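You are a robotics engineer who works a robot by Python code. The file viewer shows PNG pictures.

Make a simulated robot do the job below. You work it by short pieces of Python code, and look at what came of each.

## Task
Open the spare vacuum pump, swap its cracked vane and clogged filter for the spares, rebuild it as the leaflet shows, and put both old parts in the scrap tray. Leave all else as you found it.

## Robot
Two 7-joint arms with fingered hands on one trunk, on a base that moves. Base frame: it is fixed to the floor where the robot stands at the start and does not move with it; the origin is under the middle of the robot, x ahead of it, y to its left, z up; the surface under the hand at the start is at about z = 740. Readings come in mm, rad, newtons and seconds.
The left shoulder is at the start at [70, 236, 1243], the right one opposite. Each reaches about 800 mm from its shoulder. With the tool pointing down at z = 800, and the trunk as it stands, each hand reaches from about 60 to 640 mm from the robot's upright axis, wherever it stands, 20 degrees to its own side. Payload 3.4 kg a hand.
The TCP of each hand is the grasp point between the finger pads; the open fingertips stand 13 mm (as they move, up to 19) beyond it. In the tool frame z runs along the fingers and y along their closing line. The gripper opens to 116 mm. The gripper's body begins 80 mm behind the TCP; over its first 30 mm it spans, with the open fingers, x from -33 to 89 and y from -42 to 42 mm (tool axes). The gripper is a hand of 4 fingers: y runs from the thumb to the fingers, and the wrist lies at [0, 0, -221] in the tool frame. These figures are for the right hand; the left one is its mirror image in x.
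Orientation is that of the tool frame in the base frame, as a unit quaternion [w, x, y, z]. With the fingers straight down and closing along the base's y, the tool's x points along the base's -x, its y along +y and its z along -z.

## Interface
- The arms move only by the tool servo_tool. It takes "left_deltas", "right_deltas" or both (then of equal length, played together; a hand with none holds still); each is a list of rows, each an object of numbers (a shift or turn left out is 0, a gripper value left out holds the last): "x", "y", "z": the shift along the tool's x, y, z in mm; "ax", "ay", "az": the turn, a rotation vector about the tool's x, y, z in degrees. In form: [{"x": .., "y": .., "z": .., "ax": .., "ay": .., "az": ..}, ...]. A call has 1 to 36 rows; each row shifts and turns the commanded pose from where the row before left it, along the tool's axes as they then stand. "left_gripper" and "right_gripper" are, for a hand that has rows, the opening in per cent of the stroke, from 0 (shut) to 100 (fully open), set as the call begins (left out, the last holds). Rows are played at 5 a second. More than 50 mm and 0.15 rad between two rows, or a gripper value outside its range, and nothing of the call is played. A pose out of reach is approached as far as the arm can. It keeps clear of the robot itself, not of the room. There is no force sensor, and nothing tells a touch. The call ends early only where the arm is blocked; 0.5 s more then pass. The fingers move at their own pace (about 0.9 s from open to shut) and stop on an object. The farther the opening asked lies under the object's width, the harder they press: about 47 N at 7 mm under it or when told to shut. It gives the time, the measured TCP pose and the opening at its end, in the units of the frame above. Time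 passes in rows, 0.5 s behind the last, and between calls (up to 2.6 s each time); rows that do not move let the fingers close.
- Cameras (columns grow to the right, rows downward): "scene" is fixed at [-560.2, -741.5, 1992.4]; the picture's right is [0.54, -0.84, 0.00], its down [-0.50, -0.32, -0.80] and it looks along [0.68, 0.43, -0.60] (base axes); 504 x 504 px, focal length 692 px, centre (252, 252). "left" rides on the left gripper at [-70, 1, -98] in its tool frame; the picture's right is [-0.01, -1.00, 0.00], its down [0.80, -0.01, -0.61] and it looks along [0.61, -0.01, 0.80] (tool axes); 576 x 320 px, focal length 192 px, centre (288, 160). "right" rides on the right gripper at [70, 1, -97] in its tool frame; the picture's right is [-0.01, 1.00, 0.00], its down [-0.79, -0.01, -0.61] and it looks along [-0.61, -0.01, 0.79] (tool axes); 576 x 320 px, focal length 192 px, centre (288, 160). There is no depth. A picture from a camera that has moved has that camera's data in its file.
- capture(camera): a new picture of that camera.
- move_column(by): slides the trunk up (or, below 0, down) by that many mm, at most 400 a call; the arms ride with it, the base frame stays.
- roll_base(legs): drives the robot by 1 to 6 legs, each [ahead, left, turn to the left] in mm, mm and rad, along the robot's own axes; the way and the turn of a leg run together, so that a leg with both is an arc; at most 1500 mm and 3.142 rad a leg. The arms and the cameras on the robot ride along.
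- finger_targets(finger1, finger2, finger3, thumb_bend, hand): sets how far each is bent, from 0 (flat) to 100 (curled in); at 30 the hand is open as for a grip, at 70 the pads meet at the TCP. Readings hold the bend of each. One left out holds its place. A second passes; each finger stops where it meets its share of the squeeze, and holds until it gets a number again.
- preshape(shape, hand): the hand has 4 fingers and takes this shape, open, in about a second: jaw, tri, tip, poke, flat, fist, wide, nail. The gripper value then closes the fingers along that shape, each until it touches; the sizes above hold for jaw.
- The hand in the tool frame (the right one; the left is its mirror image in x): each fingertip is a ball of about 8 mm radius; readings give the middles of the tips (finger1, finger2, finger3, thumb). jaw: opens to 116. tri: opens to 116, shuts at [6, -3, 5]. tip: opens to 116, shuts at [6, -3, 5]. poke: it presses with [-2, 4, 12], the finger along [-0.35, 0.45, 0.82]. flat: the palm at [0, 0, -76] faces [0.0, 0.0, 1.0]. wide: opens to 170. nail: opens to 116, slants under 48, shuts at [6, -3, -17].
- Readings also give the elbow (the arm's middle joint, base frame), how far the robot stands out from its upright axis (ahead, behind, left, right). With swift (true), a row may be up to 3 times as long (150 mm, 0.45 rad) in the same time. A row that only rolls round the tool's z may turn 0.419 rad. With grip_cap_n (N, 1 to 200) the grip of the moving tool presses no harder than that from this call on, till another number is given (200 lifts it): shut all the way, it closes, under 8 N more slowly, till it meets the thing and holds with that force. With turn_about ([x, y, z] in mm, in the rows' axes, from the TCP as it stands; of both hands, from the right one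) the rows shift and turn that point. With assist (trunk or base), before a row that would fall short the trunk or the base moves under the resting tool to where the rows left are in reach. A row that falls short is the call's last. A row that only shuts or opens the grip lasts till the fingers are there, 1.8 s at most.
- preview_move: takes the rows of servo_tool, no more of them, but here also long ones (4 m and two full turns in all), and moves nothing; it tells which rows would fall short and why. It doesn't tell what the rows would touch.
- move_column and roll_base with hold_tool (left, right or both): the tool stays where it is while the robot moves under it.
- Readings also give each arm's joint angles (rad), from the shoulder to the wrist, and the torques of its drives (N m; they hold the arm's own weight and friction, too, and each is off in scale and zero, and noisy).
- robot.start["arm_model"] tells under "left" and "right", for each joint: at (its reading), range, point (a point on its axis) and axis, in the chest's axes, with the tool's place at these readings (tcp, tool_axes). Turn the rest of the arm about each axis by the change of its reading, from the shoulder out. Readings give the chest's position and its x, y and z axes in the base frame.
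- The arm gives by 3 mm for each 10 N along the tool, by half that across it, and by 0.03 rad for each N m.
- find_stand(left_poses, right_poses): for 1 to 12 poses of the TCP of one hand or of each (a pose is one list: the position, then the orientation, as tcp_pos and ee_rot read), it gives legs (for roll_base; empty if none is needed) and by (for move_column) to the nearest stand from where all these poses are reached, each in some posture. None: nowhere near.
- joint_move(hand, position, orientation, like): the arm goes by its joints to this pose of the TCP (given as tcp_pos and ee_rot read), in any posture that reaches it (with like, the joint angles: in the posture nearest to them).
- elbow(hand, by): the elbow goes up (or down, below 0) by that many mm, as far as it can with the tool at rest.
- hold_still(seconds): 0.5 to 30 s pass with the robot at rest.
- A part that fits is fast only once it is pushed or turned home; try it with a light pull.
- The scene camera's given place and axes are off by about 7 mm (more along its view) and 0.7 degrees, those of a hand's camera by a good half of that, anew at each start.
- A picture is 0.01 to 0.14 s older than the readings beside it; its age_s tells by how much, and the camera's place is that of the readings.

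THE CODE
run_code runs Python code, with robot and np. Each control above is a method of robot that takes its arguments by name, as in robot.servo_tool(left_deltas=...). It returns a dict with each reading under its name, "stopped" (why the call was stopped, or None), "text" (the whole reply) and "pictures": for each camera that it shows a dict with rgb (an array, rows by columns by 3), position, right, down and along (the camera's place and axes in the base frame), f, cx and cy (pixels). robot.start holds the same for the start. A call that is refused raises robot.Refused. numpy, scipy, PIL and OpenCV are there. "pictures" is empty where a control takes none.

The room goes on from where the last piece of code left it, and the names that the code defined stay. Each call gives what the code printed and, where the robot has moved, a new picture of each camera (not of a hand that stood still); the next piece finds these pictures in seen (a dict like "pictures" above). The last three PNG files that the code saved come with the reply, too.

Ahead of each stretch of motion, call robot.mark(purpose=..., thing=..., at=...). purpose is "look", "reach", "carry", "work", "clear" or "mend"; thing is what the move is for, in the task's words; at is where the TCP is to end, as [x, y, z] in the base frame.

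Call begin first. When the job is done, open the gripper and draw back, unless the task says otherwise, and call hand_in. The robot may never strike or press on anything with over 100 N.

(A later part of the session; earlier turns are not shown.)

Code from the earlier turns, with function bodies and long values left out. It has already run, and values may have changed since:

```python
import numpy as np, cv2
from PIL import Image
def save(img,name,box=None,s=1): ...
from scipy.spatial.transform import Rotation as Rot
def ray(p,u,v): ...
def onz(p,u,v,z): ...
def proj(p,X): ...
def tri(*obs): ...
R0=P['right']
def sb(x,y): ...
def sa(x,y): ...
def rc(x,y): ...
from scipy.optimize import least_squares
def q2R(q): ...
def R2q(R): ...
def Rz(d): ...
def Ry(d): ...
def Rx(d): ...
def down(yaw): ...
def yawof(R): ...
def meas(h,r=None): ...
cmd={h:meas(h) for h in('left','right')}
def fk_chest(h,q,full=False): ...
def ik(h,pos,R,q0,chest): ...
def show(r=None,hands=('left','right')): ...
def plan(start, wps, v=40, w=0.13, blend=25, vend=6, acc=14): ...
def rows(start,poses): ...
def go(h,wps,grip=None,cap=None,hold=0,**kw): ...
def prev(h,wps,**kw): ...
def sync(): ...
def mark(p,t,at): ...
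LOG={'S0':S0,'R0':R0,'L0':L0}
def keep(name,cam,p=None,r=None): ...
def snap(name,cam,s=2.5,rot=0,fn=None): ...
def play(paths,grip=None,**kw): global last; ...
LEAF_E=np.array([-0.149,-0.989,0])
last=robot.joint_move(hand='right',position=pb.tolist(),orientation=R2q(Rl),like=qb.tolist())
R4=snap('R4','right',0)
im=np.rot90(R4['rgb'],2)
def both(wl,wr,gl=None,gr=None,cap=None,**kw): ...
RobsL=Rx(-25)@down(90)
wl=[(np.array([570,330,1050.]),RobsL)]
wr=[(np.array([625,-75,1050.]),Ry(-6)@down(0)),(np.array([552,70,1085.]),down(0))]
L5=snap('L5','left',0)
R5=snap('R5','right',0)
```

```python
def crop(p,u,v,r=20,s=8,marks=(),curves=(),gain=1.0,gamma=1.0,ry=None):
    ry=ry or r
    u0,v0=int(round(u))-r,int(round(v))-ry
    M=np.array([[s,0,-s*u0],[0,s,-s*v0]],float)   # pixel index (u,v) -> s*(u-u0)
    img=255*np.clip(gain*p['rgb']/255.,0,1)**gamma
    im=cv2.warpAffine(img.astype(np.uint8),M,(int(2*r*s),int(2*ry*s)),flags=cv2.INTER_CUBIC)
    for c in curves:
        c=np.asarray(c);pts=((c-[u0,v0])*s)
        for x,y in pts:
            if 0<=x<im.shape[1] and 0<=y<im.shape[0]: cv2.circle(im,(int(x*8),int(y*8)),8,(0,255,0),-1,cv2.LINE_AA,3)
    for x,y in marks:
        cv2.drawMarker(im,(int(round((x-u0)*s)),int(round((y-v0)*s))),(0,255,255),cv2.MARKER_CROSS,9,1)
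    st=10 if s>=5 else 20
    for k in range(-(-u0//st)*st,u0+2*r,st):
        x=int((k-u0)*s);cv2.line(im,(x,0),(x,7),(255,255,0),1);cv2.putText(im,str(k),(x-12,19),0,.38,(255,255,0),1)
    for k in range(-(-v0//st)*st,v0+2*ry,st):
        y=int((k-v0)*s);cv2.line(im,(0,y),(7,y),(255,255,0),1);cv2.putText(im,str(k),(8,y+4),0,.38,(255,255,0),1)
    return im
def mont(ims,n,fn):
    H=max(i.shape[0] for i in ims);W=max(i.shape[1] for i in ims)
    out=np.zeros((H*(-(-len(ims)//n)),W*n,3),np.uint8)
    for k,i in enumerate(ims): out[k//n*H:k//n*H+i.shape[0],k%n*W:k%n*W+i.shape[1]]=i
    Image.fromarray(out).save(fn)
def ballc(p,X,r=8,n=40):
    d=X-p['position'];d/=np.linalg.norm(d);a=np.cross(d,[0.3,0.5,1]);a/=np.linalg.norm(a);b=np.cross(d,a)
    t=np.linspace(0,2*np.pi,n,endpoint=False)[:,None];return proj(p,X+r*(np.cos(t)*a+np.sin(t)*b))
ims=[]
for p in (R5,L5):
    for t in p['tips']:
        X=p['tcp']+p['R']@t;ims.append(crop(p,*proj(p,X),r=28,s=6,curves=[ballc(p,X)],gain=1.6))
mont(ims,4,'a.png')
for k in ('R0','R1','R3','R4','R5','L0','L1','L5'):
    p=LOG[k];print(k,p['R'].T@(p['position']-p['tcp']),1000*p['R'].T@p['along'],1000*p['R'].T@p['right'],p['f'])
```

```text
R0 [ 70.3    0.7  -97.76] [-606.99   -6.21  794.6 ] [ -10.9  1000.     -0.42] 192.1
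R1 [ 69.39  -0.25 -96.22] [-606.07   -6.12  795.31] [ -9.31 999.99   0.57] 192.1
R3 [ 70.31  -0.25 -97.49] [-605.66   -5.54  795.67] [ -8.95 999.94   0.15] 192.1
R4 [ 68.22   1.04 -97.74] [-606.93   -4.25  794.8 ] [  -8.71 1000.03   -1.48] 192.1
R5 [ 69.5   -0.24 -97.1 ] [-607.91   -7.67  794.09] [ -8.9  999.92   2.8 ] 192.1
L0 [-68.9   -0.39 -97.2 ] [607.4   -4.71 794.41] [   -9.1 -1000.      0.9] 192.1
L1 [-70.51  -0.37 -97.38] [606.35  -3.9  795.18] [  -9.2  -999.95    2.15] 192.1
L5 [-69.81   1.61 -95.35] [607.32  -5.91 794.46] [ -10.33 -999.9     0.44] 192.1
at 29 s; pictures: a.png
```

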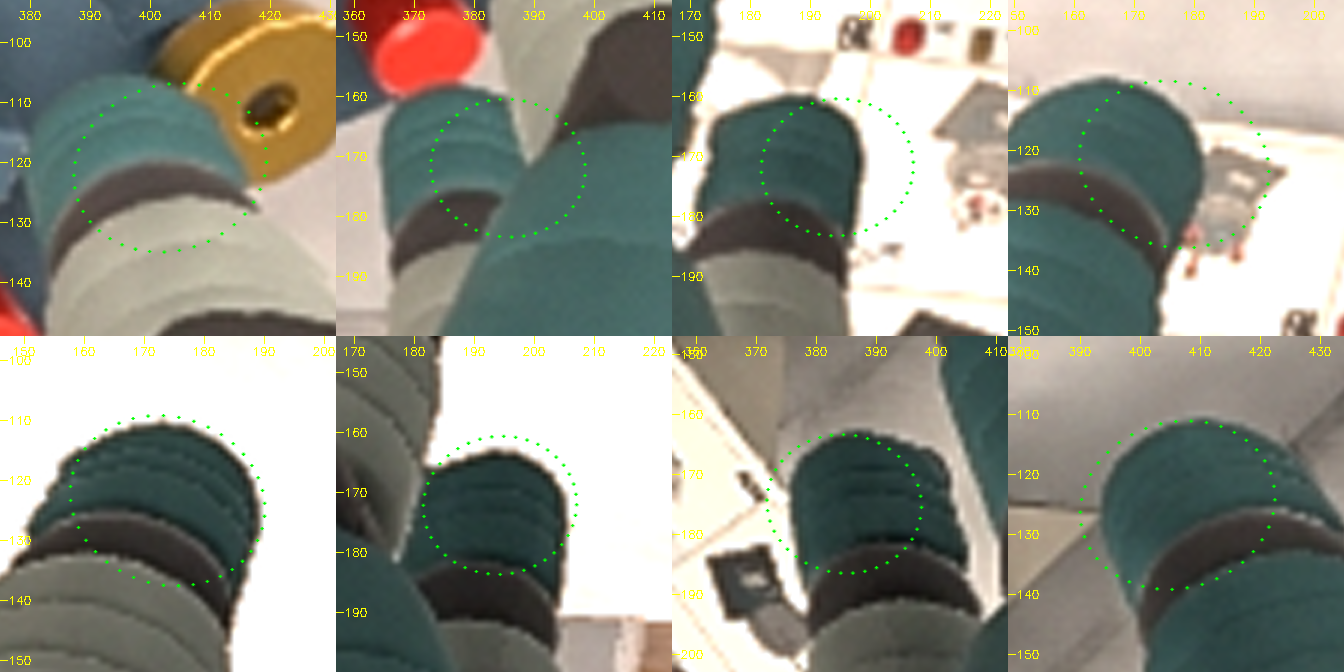

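```python
from scipy import ndimage as ndi
NOM={}
for h,ks in (('right',('R0','R1','R2','R3','R4','R5')),('left',('L0','L1','L5'))):
    t=np.mean([LOG[k]['R'].T@(LOG[k]['position']-LOG[k]['tcp']) for k in ks],0)
    Rm=Rot.from_matrix([LOG[k]['R'].T@np.c_[LOG[k]['right'],LOG[k]['down'],LOG[k]['along']] for k in ks]).mean().as_matrix()
    NOM[h]=(t,Rm);print(h,t,Rm)
def toolpose(p):
    # mean of the TCP reading and the pose implied by the picture's own camera data
    t,Rm=NOM[p['hand']];Rc=np.c_[p['right'],p['down'],p['along']]
    R=Rot.from_matrix([p['R'],Rc@Rm.T]).mean().as_matrix()
    return (p['tcp']+p['position']-R@t)/2,R
CAL={'right':np.zeros(6),'left':np.zeros(6)}
def cam(k,cal=None,dp=None):
    p=LOG[k] if isinstance(k,str) else k
    h=p['hand'];c=(cal or CAL)[h];t,Rm=NOM[h]
    if '_tp' not in p: p['_tp']=toolpose(p)
    x,R=p['_tp']
    if dp is None: dp=p.get('dp')
    if dp is not None: x=x+dp[:3];R=Rot.from_rotvec(dp[3:]/1000).as_matrix()@R
    Rc=R@Rm@Rot.from_rotvec(c[3:]/1000).as_matrix()
    return dict(rgb=p['rgb'],position=x+R@(t+c[:3]),right=Rc[:,0],down=Rc[:,1],along=Rc[:,2],f=192.1,cx=287.5,cy=159.5,tcp=x,R=R,tips=p['tips'])
# leaflet matches through its plane
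LN=np.cross(LEAF_E,np.array([156,-23.5,255.6]));LN/=np.linalg.norm(LN);LP=np.array([704,-13,742.])
def onplane(c,u,v):
    o,d=ray(c,u,v);return o+d*((LP-o)@LN)/(d@LN)
FM=np.zeros((320,576),np.uint8)
cv2.fillPoly(FM,[np.array([(55,320),(90,280),(95,165),(150,103),(185,103),(186,155),(203,157),(203,220),(220,272),(338,272),(340,240),(360,225),(361,153),(377,150),(376,102),(412,102),(462,155),(455,280),(480,320)])],1)
def gray(p): return cv2.cvtColor(p['rgb'],cv2.COLOR_RGB2GRAY).astype(np.float32)
OBS={}
def add(n,k,u,v,s=0.4): OBS.setdefault(n,{})[k]=(u,v,s)
c4=cam('R4');g4=gray(c4);m=(1-cv2.dilate(FM,np.ones((17,17)))).astype(np.uint8);m[:,395:]=0;m[:12]=0;m[:,:12]=0;m[265:]=0
F=cv2.goodFeaturesToTrack(g4,70,0.03,14,mask=m)[:,0]
gy,gx=np.mgrid[-16:17,-16:17]
for i,(u,v) in enumerate(F):
    X=np.array([onplane(c4,u+a,v+b) for a,b in zip(gx.ravel(),gy.ravel())])
    T=g4[int(v)-9:int(v)+10,int(u)-9:int(u)+10]
    for k in ('R0','R1','R3','R5'):
        c=cam(k);uv=proj(c,X).reshape(33,33,2).astype(np.float32)
        if uv.min()<0 or uv[...,0].max()>574 or uv[...,1].max()>318: continue
        if cv2.remap(FM,uv[5:-5,5:-5,0].copy(),uv[5:-5,5:-5,1].copy(),0).any(): continue
        W=cv2.remap(gray(c),uv[...,0].copy(),uv[...,1].copy(),cv2.INTER_CUBIC)
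        sc=cv2.matchTemplate(W,cv2.GaussianBlur(T,(0,0),0.5 if k=='R3' else 1.2),cv2.TM_CCOEFF_NORMED);y,x=np.unravel_index(sc.argmax(),sc.shape)
        if sc.max()<0.85 or min(x,y)==0 or max(x,y)==14: continue
        dx=.5*(sc[y,x-1]-sc[y,x+1])/(sc[y,x-1]-2*sc[y,x]+sc[y,x+1]);dy=.5*(sc[y-1,x]-sc[y+1,x])/(sc[y-1,x]-2*sc[y,x]+sc[y+1,x])
        add('f%d'%i,'R4',u,v,.3);add('f%d'%i,k,*proj(c,onplane(c4,u+x+dx-7,v+y+dy-7)),.3)
print({k:sum(k in o for o in OBS.values()) for k in ('R0','R1','R3','R5')})
for n,k,u,v in [('A','R5',296.5,103.6),('B','R5',420,110.7),('C','R5',336,184.5),('red','R5',372.3,152.5),('sil','R5',320.7,157.6),('bNR','R5',279.8,23.2),('bNL','R5',372.3,29.6),
 ('B','L5',281.2,174.9),('A','L5',277.6,199.8),('C','L5',343.6,191.4),('red','L5',315.2,183.6),('sil','L5',308.5,204),('bNL','L5',255,38),('bNR','L5',258.5,105.8),
 ('A','R0',437.25,75.1),('B','R0',538.75,81.75),('red','R0',482.9,120.9),('sil','R0',446.25,123.1),('bNR','R0',360.7,14.5),('bFR','R0',341.3,99),
 ('C','R1',369.4,58.4),('bFR','R1',288.8,41.8),('B','L1',567,71.6),('bNL','L1',410.6,67.2),('bNR','L0',452,5.3)]: add(n,k,u,v)
L=[(n,k) for n in OBS if n[0]!='f' for k in OBS[n]]
mont([crop(LOG[k],*OBS[n][k][:2],r=10,s=9,marks=[OBS[n][k][:2]],gain=1.5) for n,k in L],7,'a.png');print(L)
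```

```text
right [ 69.43   0.06 -97.31] [[-0.01 -0.79 -0.61]
 [ 1.   -0.01 -0.01]
 [ 0.   -0.61  0.79]]
left [-69.74   0.28 -96.64] [[-0.01  0.79  0.61]
 [-1.   -0.01 -0.  ]
 [ 0.   -0.61  0.79]]
{'R0': 50, 'R1': 54, 'R3': 33, 'R5': 34}
[('A', 'R5'), ('A', 'L5'), ('A', 'R0'), ('B', 'R5'), ('B', 'L5'), ('B', 'R0'), ('B', 'L1'), ('C', 'R5'), ('C', 'L5'), ('C', 'R1'), ('red', 'R5'), ('red', 'L5'), ('red', 'R0'), ('sil', 'R5'), ('sil', 'L5'), ('sil', 'R0'), ('bNR', 'R5'), ('bNR', 'L5'), ('bNR', 'R0'), ('bNR', 'L0'), ('bNL', 'R5'), ('bNL', 'L5'), ('bNL', 'L1'), ('bFR', 'R0'), ('bFR', 'R1')]
at 29 s; pictures: a.png
```

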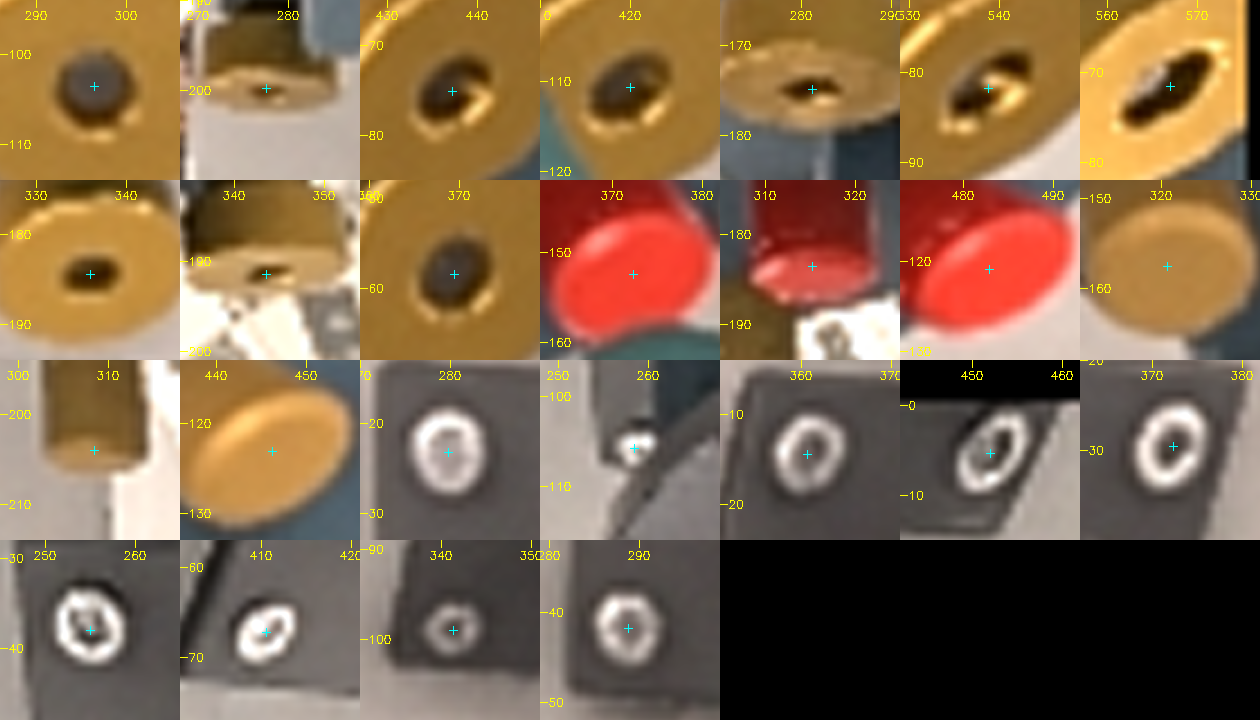

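```python
def samp(img,uv): return ndi.map_coordinates(img,[uv[...,1],uv[...,0]],order=1,mode='nearest')
SIL=[]
for k,sh in (('R2',(-9,-1)),('L0',(1,1))):
    c=cam(k);g=c['rgb'][...,0].astype(float)
    for t in c['tips']:
        uv=proj(c,c['tcp']+c['R']@t)+sh;sg=1 if uv[0]<288 else -1
        for a in np.radians(np.arange(-10,101,15)):
            dr=np.array([sg*np.cos(a),-np.sin(a)]);rr=np.arange(6,24,.1);pr=samp(g,uv+rr[:,None]*dr)
            lo,hi=np.median(pr[:20]),np.median(pr[-30:])
            if hi-lo<60: continue
            j=np.argmax(pr>(lo+hi)/2);SIL.append((k,t,uv+rr[j]*dr))
print(len(SIL))
def bundle(usesil=True):
    names=[n for n in OBS if len(OBS[n])>1];ks=sorted({k for n in names for k in OBS[n]})
    X0=np.array([tri(*[(cam(k),u,v) for k,(u,v,s) in OBS[n].items()])[0] for n in names])
    idx={k:[(i,)+OBS[n][k] for i,n in enumerate(names) if k in OBS[n]] for k in ks};idx={k:np.array(v) for k,v in idx.items()}
    def un(x): return {'right':x[:6],'left':x[6:12]},x[12],x[13:13+6*len(ks)].reshape(-1,6),x[13+6*len(ks):].reshape(-1,3)
    def f(x,parts=False):
        cal,rb,dp,X=un(x);r=[];d={}
        for j,k in enumerate(ks):
            c=cam(k,cal,dp[j]);a=idx[k];z=(proj(c,X[a[:,0].astype(int)])-a[:,1:3]);d[k]=z;r.append((z/a[:,3:4]).ravel())
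            r.append(dp[j]/[.45,.45,.45,1.1,1.1,1.1])
        s=[];cs={k:cam(k,cal) for k in {a[0] for a in SIL}}
        for k,t,uv in SIL:
            c=cs[k];o,dd=ray(c,*uv);s.append(np.linalg.norm(np.cross(c['tcp']+c['R']@t-o,dd))-rb)
        r.append(np.array(s)/(1.2 if usesil else 1e3));r.append([(rb-8)/.5])
        for h in cal: r.append(cal[h]/[4,4,4,7,7,7])
        return (d,np.array(s)) if parts else np.concatenate(r)
    x0=np.r_[CAL['right'],CAL['left'],8,np.zeros(6*len(ks)),X0.ravel()]
    s=least_squares(f,x0,loss='soft_l1',f_scale=1.5,max_nfev=25)
    cal,rb,dp,X=un(s.x);d,ss=f(s.x,True)
    sd=np.sqrt(np.diag(np.linalg.inv(s.jac.T@s.jac)))
    print('cal',cal,'rb',rb,'sil rms',ss.std(),'\nsd',sd[:12])
    for j,k in enumerate(ks): print(k,'dp',dp[j],'rms %.2f'%np.sqrt((d[k]**2).mean()),len(d[k]))
    return cal,dict(zip(ks,dp)),dict(zip(names,X))
cal0,_,PT0=bundle(False)
cal,dps,PT=bundle(True)
for n in PT:
    if n[0]!='f': print(n,PT[n],PT0[n])
```

```text
50
cal {'right': array([-0.85,  4.93, -1.77, -2.33, -1.57,  4.49]), 'left': array([ 1.96,  2.3 ,  2.05, -3.72,  6.37,  5.34])} rb 7.999981352227183 sil rms 0.7822043665960356 
sd [1.34 1.96 2.42 2.48 1.46 1.99 1.43 1.64 2.54 2.82 4.88 3.24]
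L0 dp [ 0.01  0.03 -0.02  0.1  -0.02  0.04] rms 0.04 1
L1 dp [ 0.   -0.02  0.06 -0.08  0.04 -0.  ] rms 0.05 2
L5 dp [-0.02 -0.06 -0.04 -0.07 -0.22  0.06] rms 0.23 7
R0 dp [-0.03  0.07 -0.02  0.77 -0.03  0.18] rms 0.10 56
R1 dp [ 0.05 -0.09 -0.07  0.18  0.2   0.28] rms 0.08 56
R3 dp [ 0.49 -0.11  0.22  0.1  -0.09 -0.52] rms 0.06 33
R4 dp [-0.65 -0.01 -0.28 -0.39  0.05 -0.4 ] rms 0.06 70
R5 dp [ 0.06  0.21  0.15 -0.34 -0.13  0.16] rms 0.09 41
cal {'right': array([-0.39,  4.73,  0.26, -3.65, -1.29,  4.  ]), 'left': array([ 0.94,  3.18,  4.33, -4.82,  7.11,  7.61])} rb 7.768840263925343 sil rms 0.4263588949402699 
sd [0.55 0.43 0.96 2.07 1.32 1.59 0.76 0.61 0.94 2.33 2.94 2.05]
L0 dp [ 0.02  0.03 -0.02  0.12 -0.03  0.05] rms 0.05 1
L1 dp [-0.18  0.01  0.02 -0.04  0.06 -0.34] rms 0.10 2
L5 dp [ 0.26 -0.04  0.06 -0.12 -0.17  0.39] rms 0.23 7
R0 dp [-0.01  0.02 -0.08  0.64 -0.06  0.18] rms 0.10 56
R1 dp [ 0.05 -0.05 -0.03  0.09  0.16  0.31] rms 0.08 56
R3 dp [ 0.41 -0.13  0.24  0.13 -0.06 -0.53] rms 0.06 33
R4 dp [-0.86  0.01 -0.26 -0.29  0.04 -0.41] rms 0.06 70
R5 dp [ 0.06  0.14  0.07 -0.33 -0.07  0.25] rms 0.09 41
A [ 551.37   84.19 1007.04] [ 551.62   84.43 1009.08]
B [ 560.06  203.14 1007.69] [ 560.3   203.32 1009.78]
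C [ 658.76  136.11 1007.71] [ 659.03  136.32 1009.58]
red [ 608.91  169.74 1007.22] [ 609.21  169.94 1009.22]
sil [ 604.16  109.99 1021.8 ] [ 604.48  110.22 1023.74]
bNR [498.69  62.53 757.97] [498.59  62.85 760.04]
bNL [511.15 231.73 759.48] [511.18 231.99 761.63]
bFR [668.46  50.58 758.39] [668.29  50.79 760.38]
at 29 s; pictures: none, as the robot has not moved
```

```python
CAL.update(cal)
for k in dps: LOG[k]['dp']=dps[k]
PC=np.mean([PT[n] for n in 'ABC'],0);PYAW=np.degrees(np.arctan2(*(PT['C']-PC)[1::-1]));print(PC,PYAW)
def pw(x,y,z): return np.r_[PC[:2]+(Rz(PYAW)@[x,y,0])[:2],z]
def wp(X): return np.r_[(Rz(-PYAW)@(np.array(X)-PC))[:2],X[2]]
def circ(c,r,n=48):
    t=np.linspace(0,2*np.pi,n,endpoint=False);return np.array(c)+np.c_[r*np.cos(t),r*np.sin(t),0*t]
def seg(pts,n=10,close=True):
    pts=np.array(pts,float);q=np.roll(pts,-1,0)
    if not close: pts,q=pts[:-1],q[:-1]
    return np.vstack([a+(b-a)*np.linspace(0,1,n,endpoint=False)[:,None] for a,b in zip(pts,q)])
def over(k,curves,X,r=40,s=8,**kw):
    c=cam(k);return crop(c,*proj(c,X),r=r,s=s,curves=[proj(c,q) for q in curves],**kw)
for n in('red','sil'):print(n,wp(PT[n]))
cv=[circ(PT[n]+[0,0,dz],15,32) for n in 'ABC' for dz in (0,-12)]+[circ(pw(0,0,991),54,90)]
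cv+=[seg([pw(-28,-21,1010),pw(-28,21,1010),pw(-16,21,1010),pw(-16,-21,1010)])]
Image.fromarray(over('R5',cv,pw(-5,5,1000),r=85,s=8,ry=65,gain=1.5)).save('a.png')
Image.fromarray(over('L5',cv,pw(0,10,985),r=55,s=12,ry=40,gain=1.8)).save('b.png')
```

```text
[ 590.06  141.15 1007.48] -4.190803782341551
red [  16.7    29.89 1007.22]
sil [  16.34  -30.05 1021.8 ]
at 29 s; pictures: a.png, b.png
```

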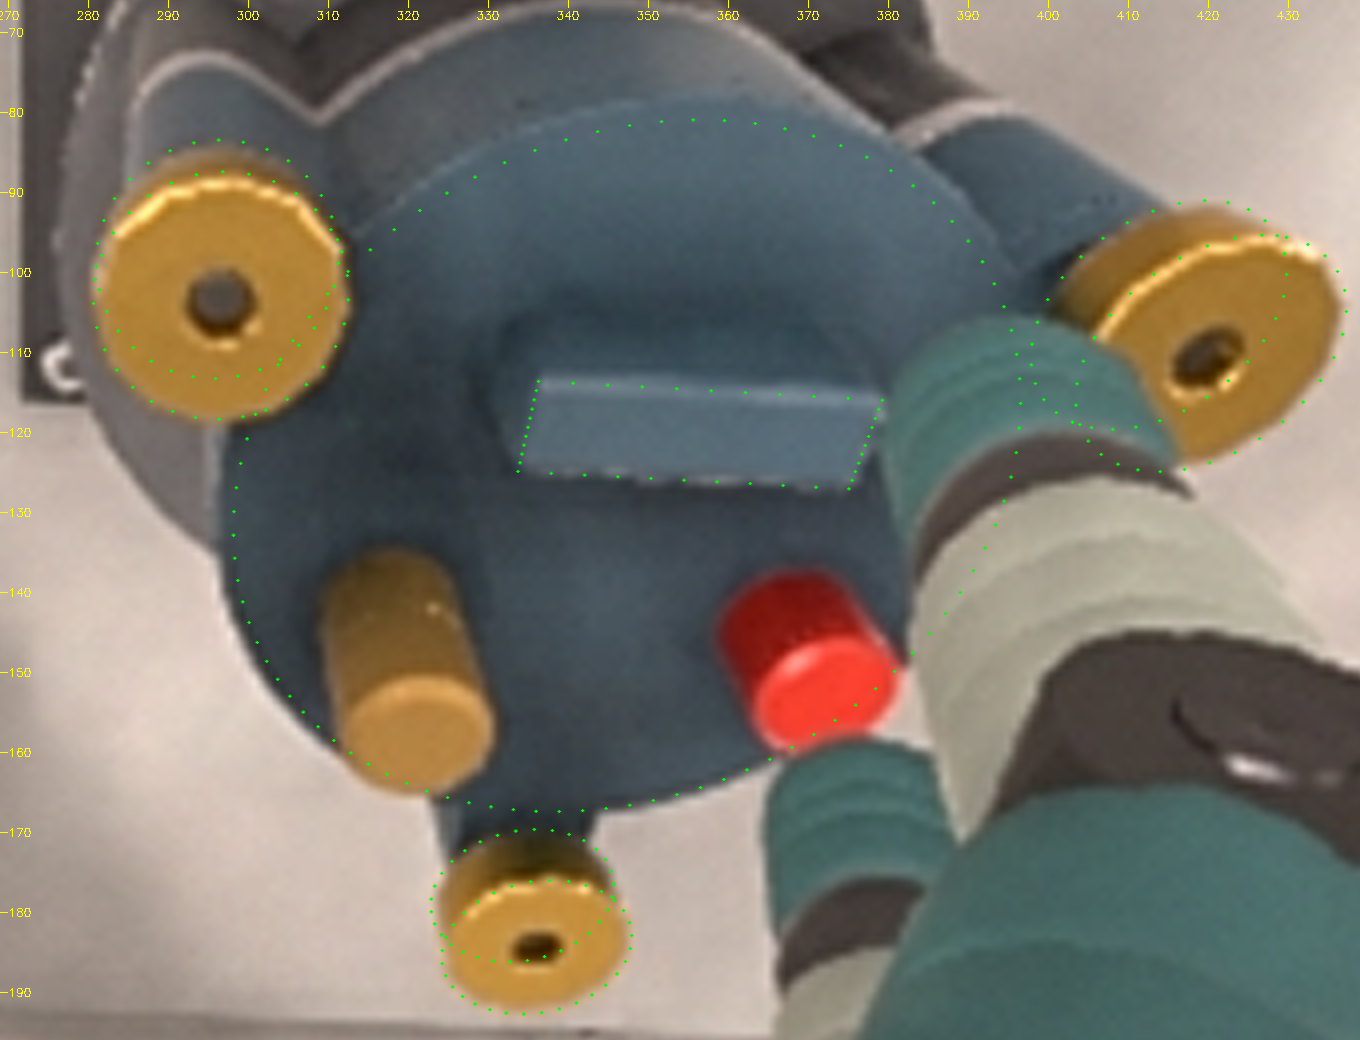

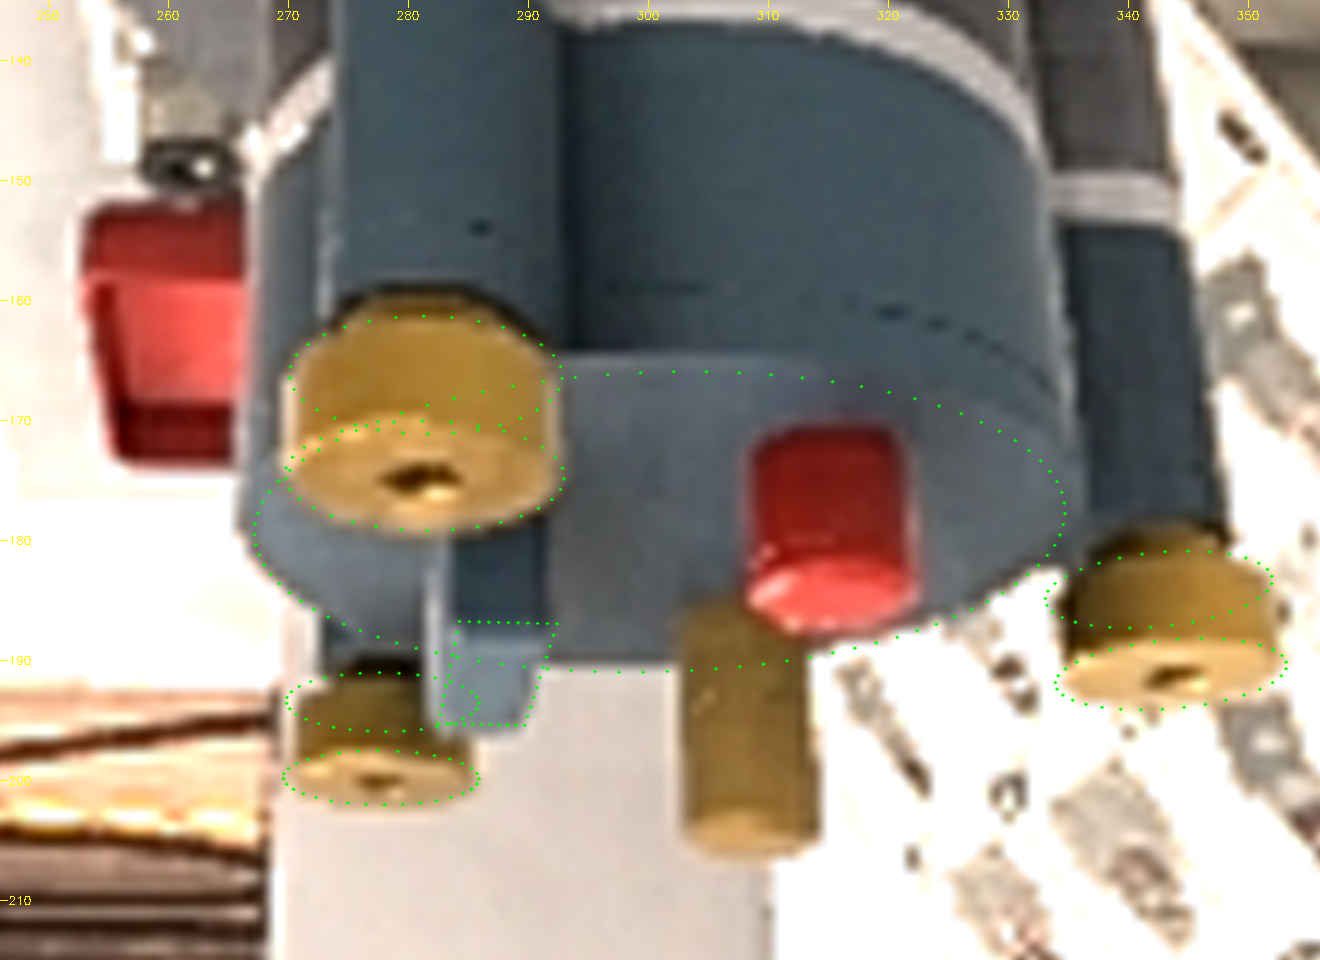

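```python
def resync(h,k):
    # remove the small constant offset between my tracked command and the true pose
    c=cam(k);print('offset',c['tcp']-cmd[h][0],Rot.from_matrix(c['R']@cmd[h][1].T).as_rotvec(degrees=True));cmd[h]=(c['tcp'],c['R'])
resync('right','R5');resync('left','L5')
NA=pw(-34.45,-59.67,1007.5);NB=pw(-34.45,59.67,1007.5);NC=pw(68.9,0,1007.5);print(NA,NB,NC)
mark('reach','thumb nut',[NA[0],NA[1],1010])
go('right',[(np.r_[NA[:2],1035],down(0))],grip=24,v=15);show(hands=['right']);print(last['right_fingertips'])
L6=snap('L6','left',0);R6=snap('R6','right',0)
c=cam('R6');cv=[circ(n+[0,0,dz],15,32) for n in (NA,NB,NC) for dz in (0,-14)]
Image.fromarray(crop(c,310,150,r=130,s=5,ry=100,curves=[proj(c,q) for q in cv]+[ballc(c,c['tcp']+c['R']@t,7.8) for t in c['tips']],gain=1.5)).save('a.png')
c2=cam('L6')
Image.fromarray(crop(c2,295,205,r=60,s=9,ry=55,curves=[proj(c2,q) for q in cv]+[ballc(c2,c['tcp']+c['R']@t,7.8,20) for t in c['tips']],gain=1.5)).save('b.png')
save(robot.capture(camera='scene')['pictures']['scene']['rgb'],'c.png',(170,130,270,240),8)
```

```text
offset [-0.56  1.53  0.57] [ 0.02 -0.03 -0.1 ]
offset [-1.57  1.41  0.17] [0.25 0.06 0.03]
[ 551.34   84.15 1007.5 ] [ 560.07  203.17 1007.5 ] [ 658.78  136.11 1007.5 ]
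right t 30.0 pos [ 551.8   82.8 1034.3] yaw 0.1 z [-0. -0. -1.] err [ 0.46 -1.35 -0.7 ] [-0.11  0.11  0.11] w 35.3 jaw 
   q [ 1.49  0.47 -1.43  1.81 -1.62  1.69  2.91] tau [11.44  0.76  6.92  0.26 -0.09 -0.06 -0.19] bend [56.0, 56.0, 56.0, 59.0]
[[19.6, 28.9, 5.6], [-18.8, 27.6, 5.2], [-19.1, -27.7, 4.9], [18.2, -24.6, 4.8]]
at 30 s; pictures: scene, right, a.png, b.png, c.png
```

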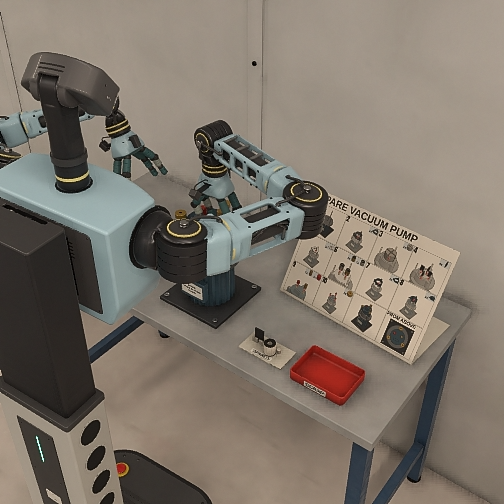

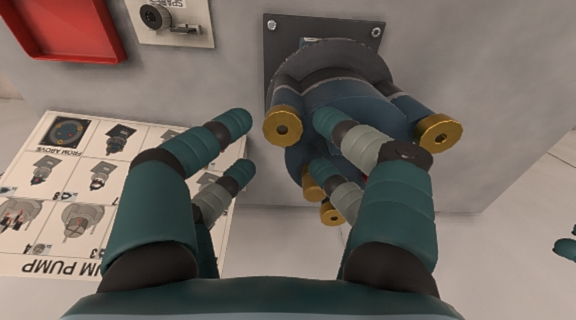

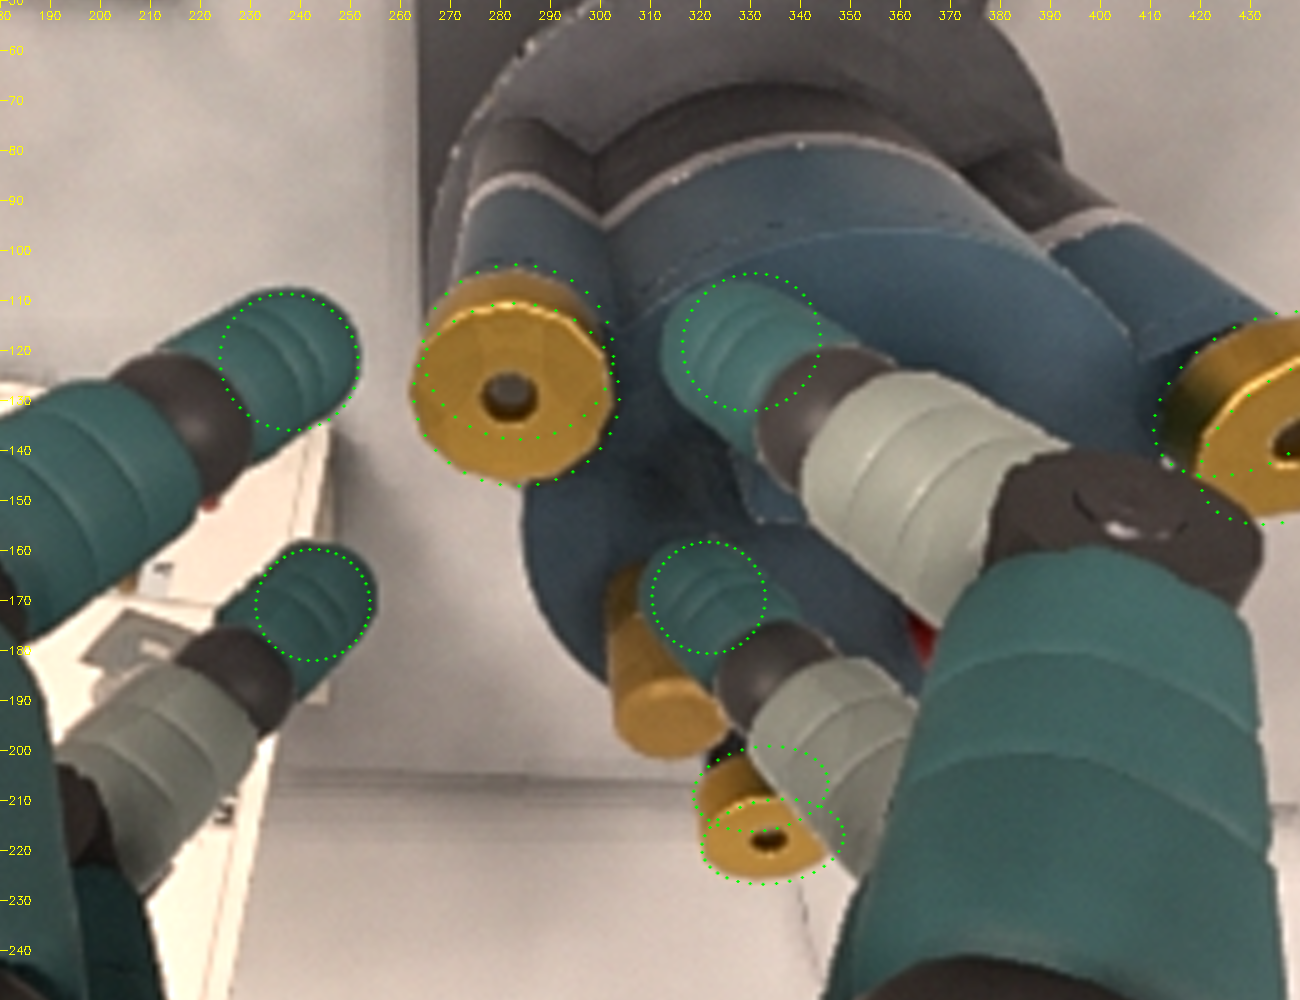

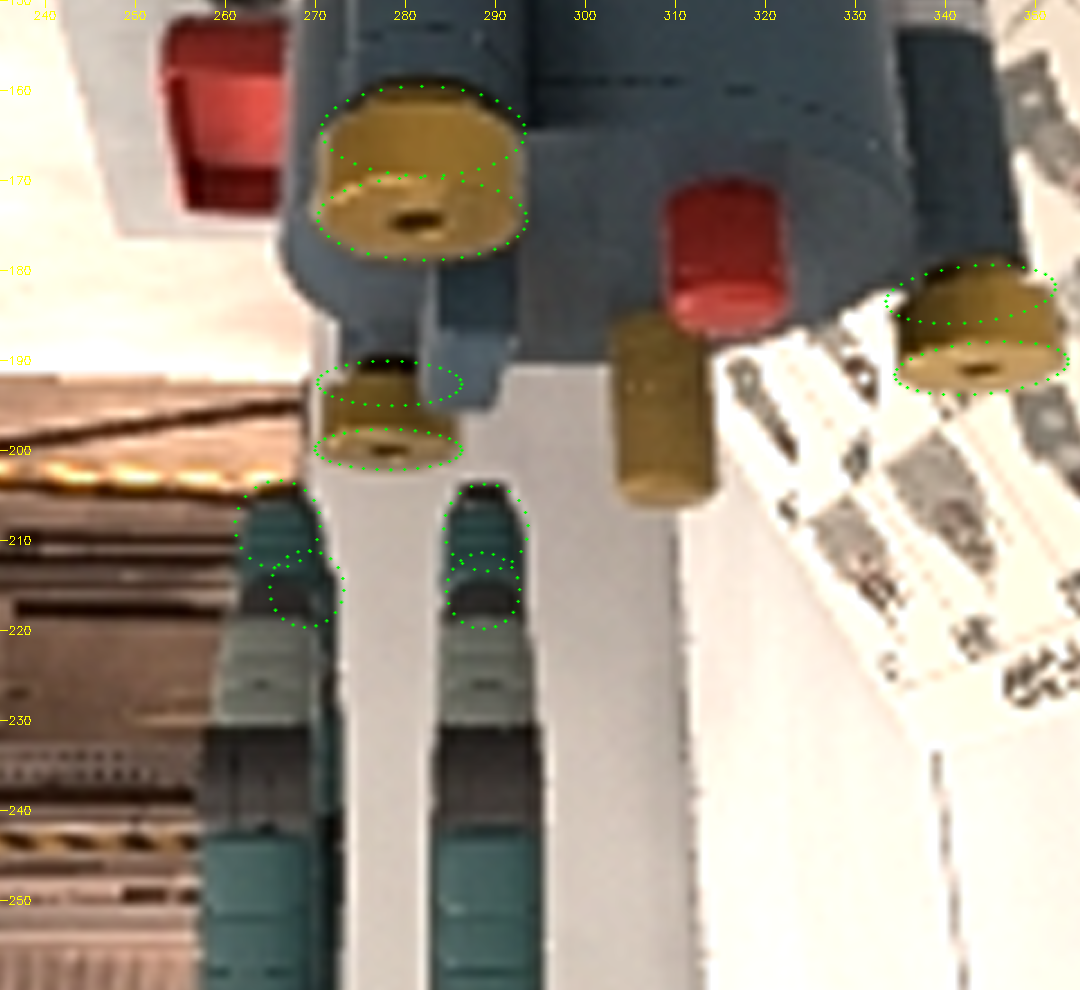

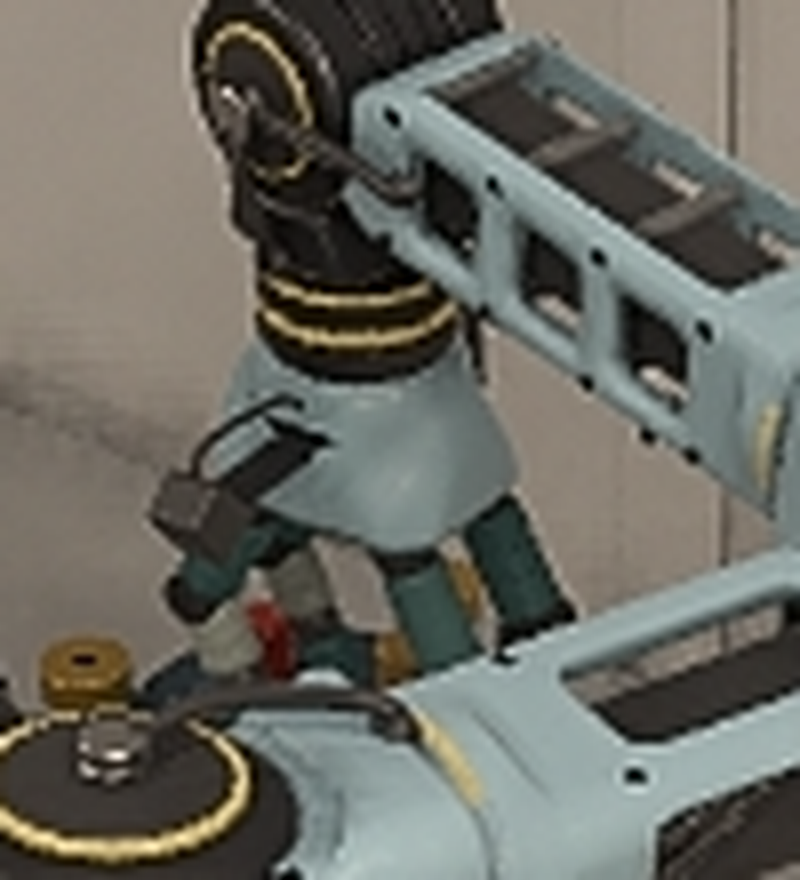

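```python
def intool(c,u,v,x=None,z=None,y=None):
    o,d=ray(c,u,v);o=c['R'].T@(o-c['tcp']);d=c['R'].T@d
    i,val=[(i,a) for i,a in enumerate((x,y,z)) if a is not None][0]
    return o+d*(val-o[i])/d[i]
c=cam('R6')
for n,(u,v) in dict(tip=(327,119),dip=(346,133),mid=(365,147),mid_out=(375,127),pip=(404,163),out2=(392,139),out3=(352,118)).items(): print(n,intool(c,u,v,x=19))
for n,(u,v) in dict(tip=(321,170),dip=(335,187),mid=(348,199),out=(357,183)).items(): print(n,intool(c,u,v,x=-19))
for n,(u,v) in dict(tip=(238,122),dip=(216,134),mid=(198,147),out=(190,128)).items(): print(n,intool(c,u,v,x=19))
r=robot.capture(camera='right');print(r['text'][:1500])
```

```text
tip [19.   27.35  6.31]
dip [ 19.    34.44 -10.19]
mid [ 19.    40.04 -23.24]
mid_out [19.   51.55 -4.12]
pip [ 19.    52.21 -35.28]
out2 [ 19.    55.36 -16.54]
out3 [19.   42.17  7.22]
tip [-19.    27.19   4.83]
dip [-19.    33.71 -11.68]
mid [-19.    39.43 -21.54]
out [-19.    48.52  -8.32]
tip [ 19.   -24.26   3.84]
dip [ 19.   -32.99  -9.65]
mid [ 19.   -37.96 -21.67]
out [ 19.   -49.37  -2.73]
taken
at 30 s; pictures: none, as the robot has not moved
```

```python
c=cam('R6');print(c['tcp'],onz(c,281.9,129.3,1007.5))
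resync('right','R6')
go('right',[(np.r_[NA[:2],1008],down(0))],grip=15,v=8,vend=4);show(hands=['right']);print(last['right_fingertips'])
R7=snap('R7','right',0)
def look(k,curves=(),ctr=None,r=110,s=5,ry=90,tips=True,gain=1.5,fn=None,hand=None):
    c=cam(k);uv=proj(c,ctr) if ctr is not None else (288,150)
    cv=[proj(c,q) for q in curves]
    if tips:
        h=cam(hand) if hand else c
        cv+=[ballc(c,h['tcp']+h['R']@t,7.8,24) for t in h['tips']]
    im=crop(c,*uv,r=r,s=s,ry=ry,curves=cv,gain=gain)
    if fn: Image.fromarray(im).save(fn)
    return im
NUTS=[circ(n+[0,0,dz],15,32) for n in (NA,NB,NC) for dz in (0,-14)]
i1=look('R7',NUTS,r=75,ry=70)
def grip(h,val,cap=None,n=1):
    play({h:[cmd[h]]*n},{h:val},**({'grip_cap_n':cap} if cap else {}))
mark('work','thumb nut',[NA[0],NA[1],1008])
grip('right',0,cap=40);show(hands=['right']);print(last['right_fingertips'])
R8=snap('R8','right',0);L8=snap('L8','left',0)
mont([i1,look('R8',NUTS,r=75,ry=70)],2,'a.png')
look('L8',NUTS,ctr=NA,r=35,ry=35,s=12,hand='R8',fn='b.png')
```

```text
[ 551.89   83.27 1034.79] [ 550.73   83.19 1007.5 ]
offset [ 0.55 -0.89 -0.21] [-0.1   0.09  0.06]
right t 31.5 pos [ 551.7   83.2 1007.1] yaw 0.1 z [-0. -0. -1.] err [ 0.36 -0.95 -0.9 ] [-0.11  0.11  0.11] w 16.6 jaw 
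   q [ 1.44  0.48 -1.47  1.82 -1.67  1.64  2.91] tau [11.36  0.75  7.12  0.09 -0.07 -0.08 -0.18] bend [64.0, 64.0, 64.0, 64.0]
[[19.4, 16.1, 4.8], [-18.9, 16.8, 5.5], [-18.4, -17.4, 5.0], [19.1, -16.3, 4.8]]
right t 32.7 pos [ 553.5   84.5 1006.1] yaw 0.1 z [-0. -0. -1.] err [ 2.16  0.35 -1.9 ] [-0.11  0.11  0.11] w 0.4 jaw 
   q [ 1.44  0.47 -1.47  1.81 -1.67  1.64  2.9 ] tau [12.84  1.67  7.76  0.45  0.02  0.83 -0.13] bend [72.0, 74.0, 72.0, 78.0]
[[19.1, 5.1, 4.1], [-19.6, 1.1, 1.1], [-19.1, -4.2, 2.7], [21.1, 0.4, 0.2]]
at 33 s; pictures: scene, right, a.png, b.png
```

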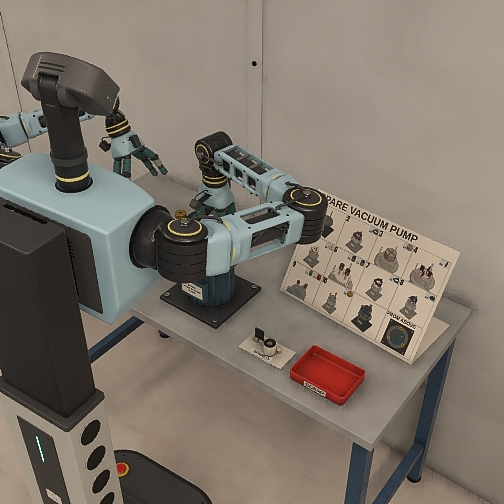

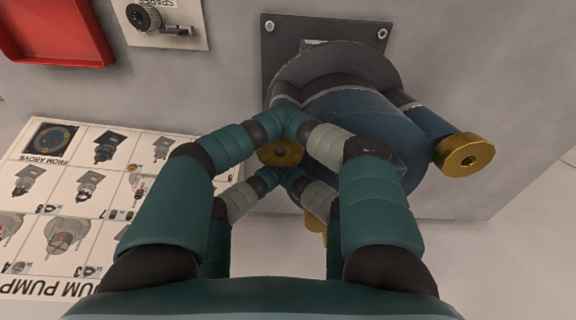

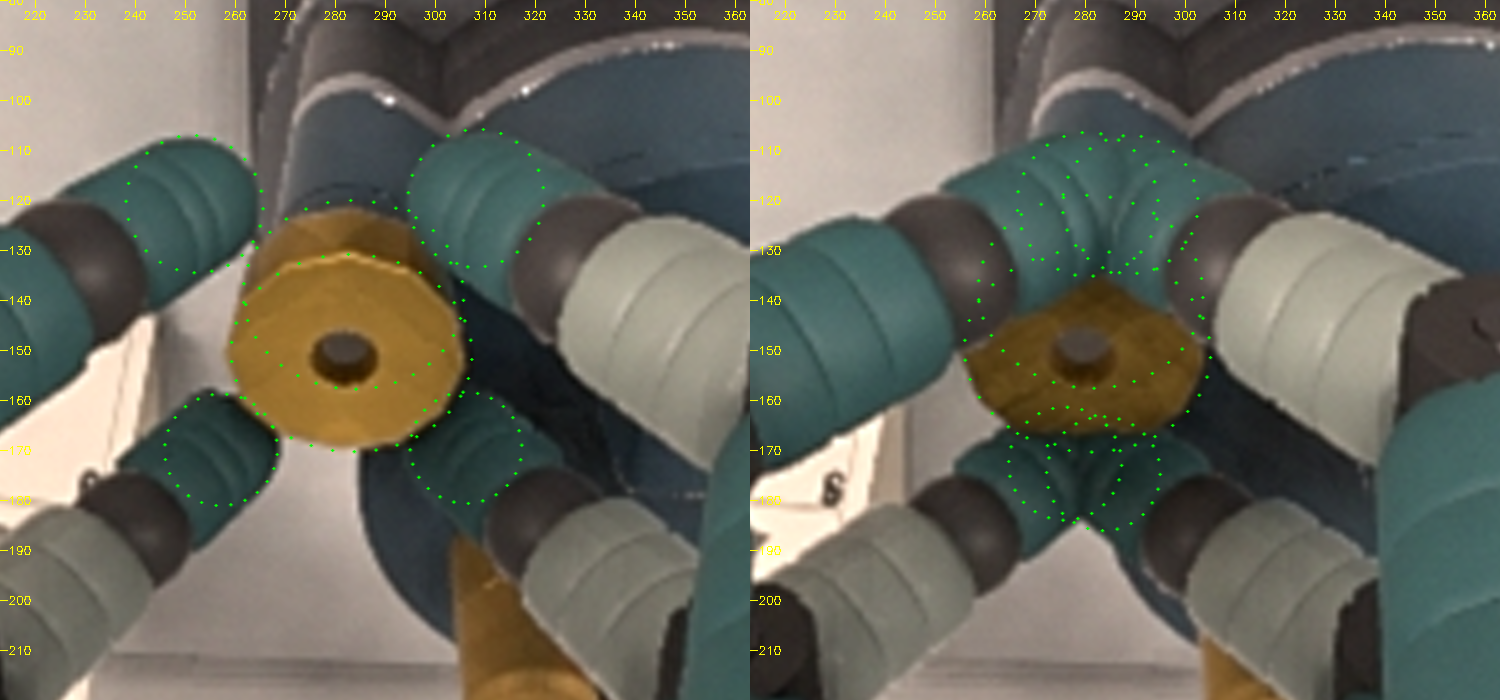

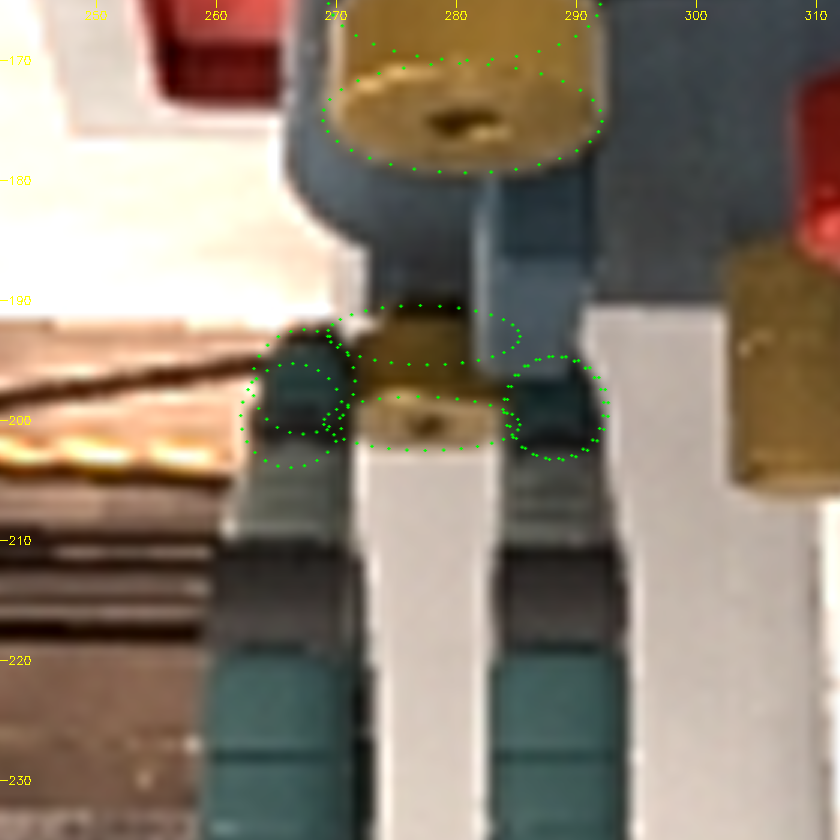

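```python
mark('mend','thumb nut',[NA[0],NA[1],1008])
grip('right',14,cap=45);show(hands=['right']);print(last['right_fingertips'])
grip('right',2.5);show(hands=['right']);print(last['right_fingertips'])
R9=snap('R9','right',0)
look('R9',NUTS,r=75,ry=70,s=7,fn='a.png');
```

```text
right t 34.0 pos [ 551.4   84.5 1007. ] yaw 0.1 z [-0. -0. -1.] err [ 0.06  0.35 -1.  ] [-0.11  0.11  0.11] w 16.0 jaw 
   q [ 1.44  0.47 -1.47  1.81 -1.67  1.64  2.9 ] tau [11.72  0.74  7.08  0.68  0.01  0.04 -0.12] bend [64.0, 63.0, 64.0, 65.0]
[[19.3, 16.9, 5.0], [-19.5, 17.5, 4.7], [-19.0, -16.5, 5.2], [19.0, -16.2, 5.1]]
right t 35.2 pos [ 553.1   84.2 1006.2] yaw 0.1 z [-0. -0. -1.] err [ 1.76  0.05 -1.8 ] [-0.11  0.11  0.11] w 3.5 jaw 
   q [ 1.44  0.47 -1.47  1.81 -1.68  1.64  2.9 ] tau [13.2   1.1   7.57  0.52  0.32  0.6  -0.12] bend [72.0, 72.0, 72.0, 76.0]
[[19.1, 5.0, 1.8], [-19.1, 5.0, 2.3], [-19.9, -5.9, 2.8], [20.1, -3.0, 1.0]]
at 35 s; pictures: scene, right, a.png
```

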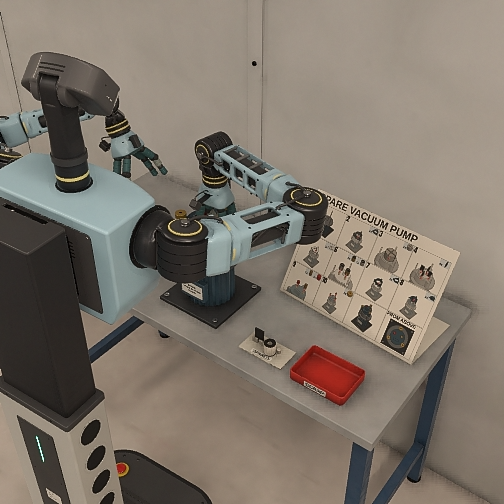

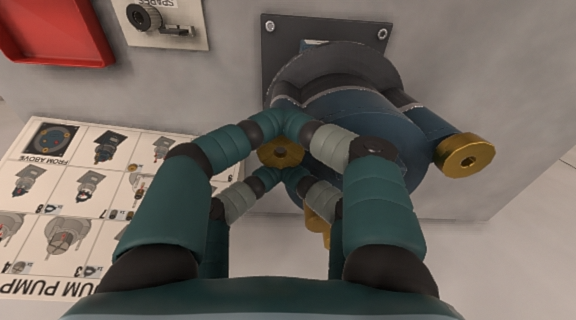

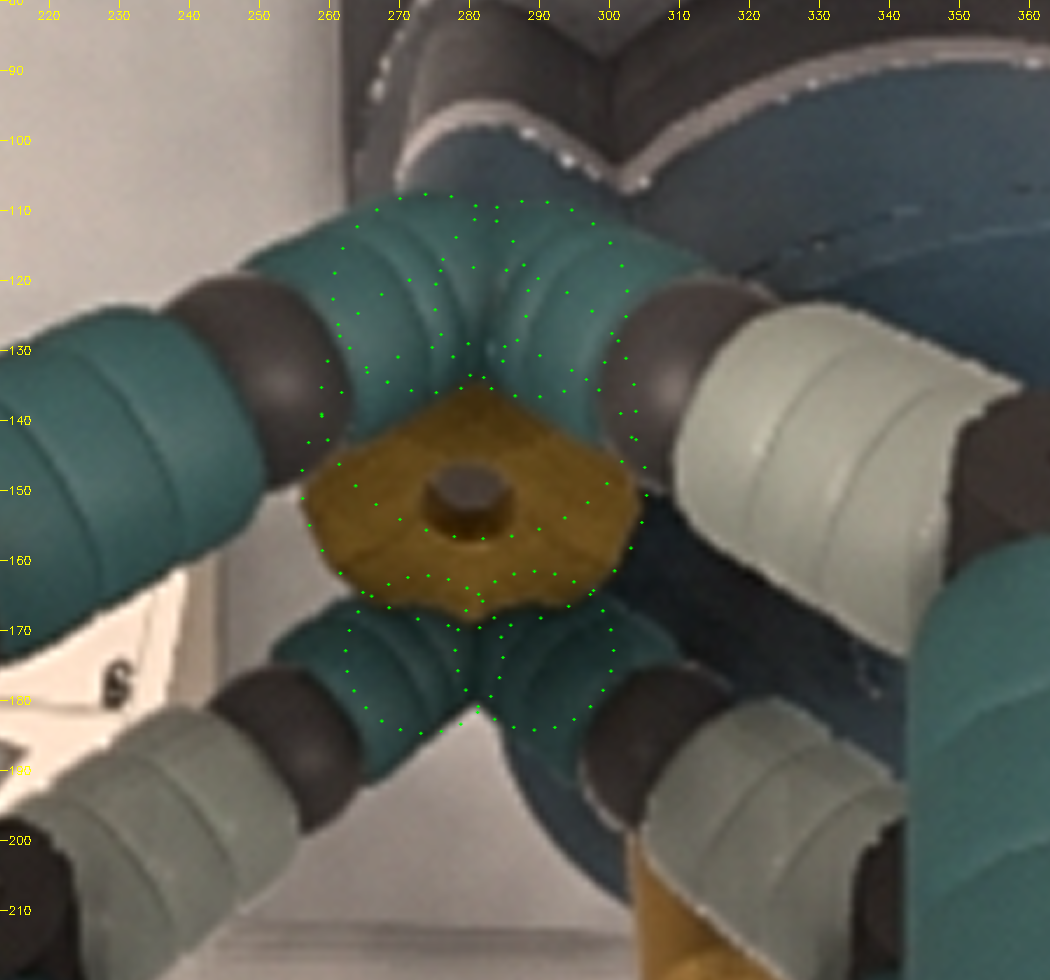

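```python
def roll(h,deg,rate=21,grip=None,dz=0):
    # pure roll about the tool's axis; deg>0 is counter-clockwise seen from above
    p,R=cmd[h];n=max(1,int(np.ceil(abs(deg)/rate))+1)
    wts=np.ones(n)
    if n>2: wts[0]=wts[-1]=.5
    cum=np.cumsum(wts)/wts.sum()
    return play({h:[(p+[0,0,dz*a],R@Rz(-deg*a)) for a in cum]},{h:grip})
mark('work','thumb nut',[NA[0]+1,NA[1],1008])
play({'right':[(cmd['right'][0]+[1.0,0,0],cmd['right'][1])]+[(cmd['right'][0]+[1.0,0,0],cmd['right'][1]@Rz(-a)) for a in (5,15,30,50,70,85,90)]})
show(hands=['right']);print(last['right_fingertips'])
R10=snap('R10','right',0);L10=snap('L10','left',0)
mont([look('R10',NUTS,r=75,ry=70),look('L10',NUTS,ctr=NA,r=35,ry=35,s=10,tips=False)],2,'a.png')
```

```text
right t 37.3 pos [ 551.7   84.  1008.2] yaw 90.3 z [-0.  0. -1.] err [-0.64 -0.15  0.2 ] [ 0.16 -0.    0.32] w 2.2 jaw 
   q [ 1.47  0.48 -1.49  1.81 -1.66  1.62  1.33] tau [12.64  2.12  6.98 -0.25 -0.57  0.2  -0.23] bend [70.0, 71.0, 70.0, 72.0]
[[19.3, 8.3, 4.3], [-18.8, 6.7, 3.7], [-18.7, -7.1, 4.0], [19.3, -7.1, 3.6]]
at 37 s; pictures: scene, right, a.png
```

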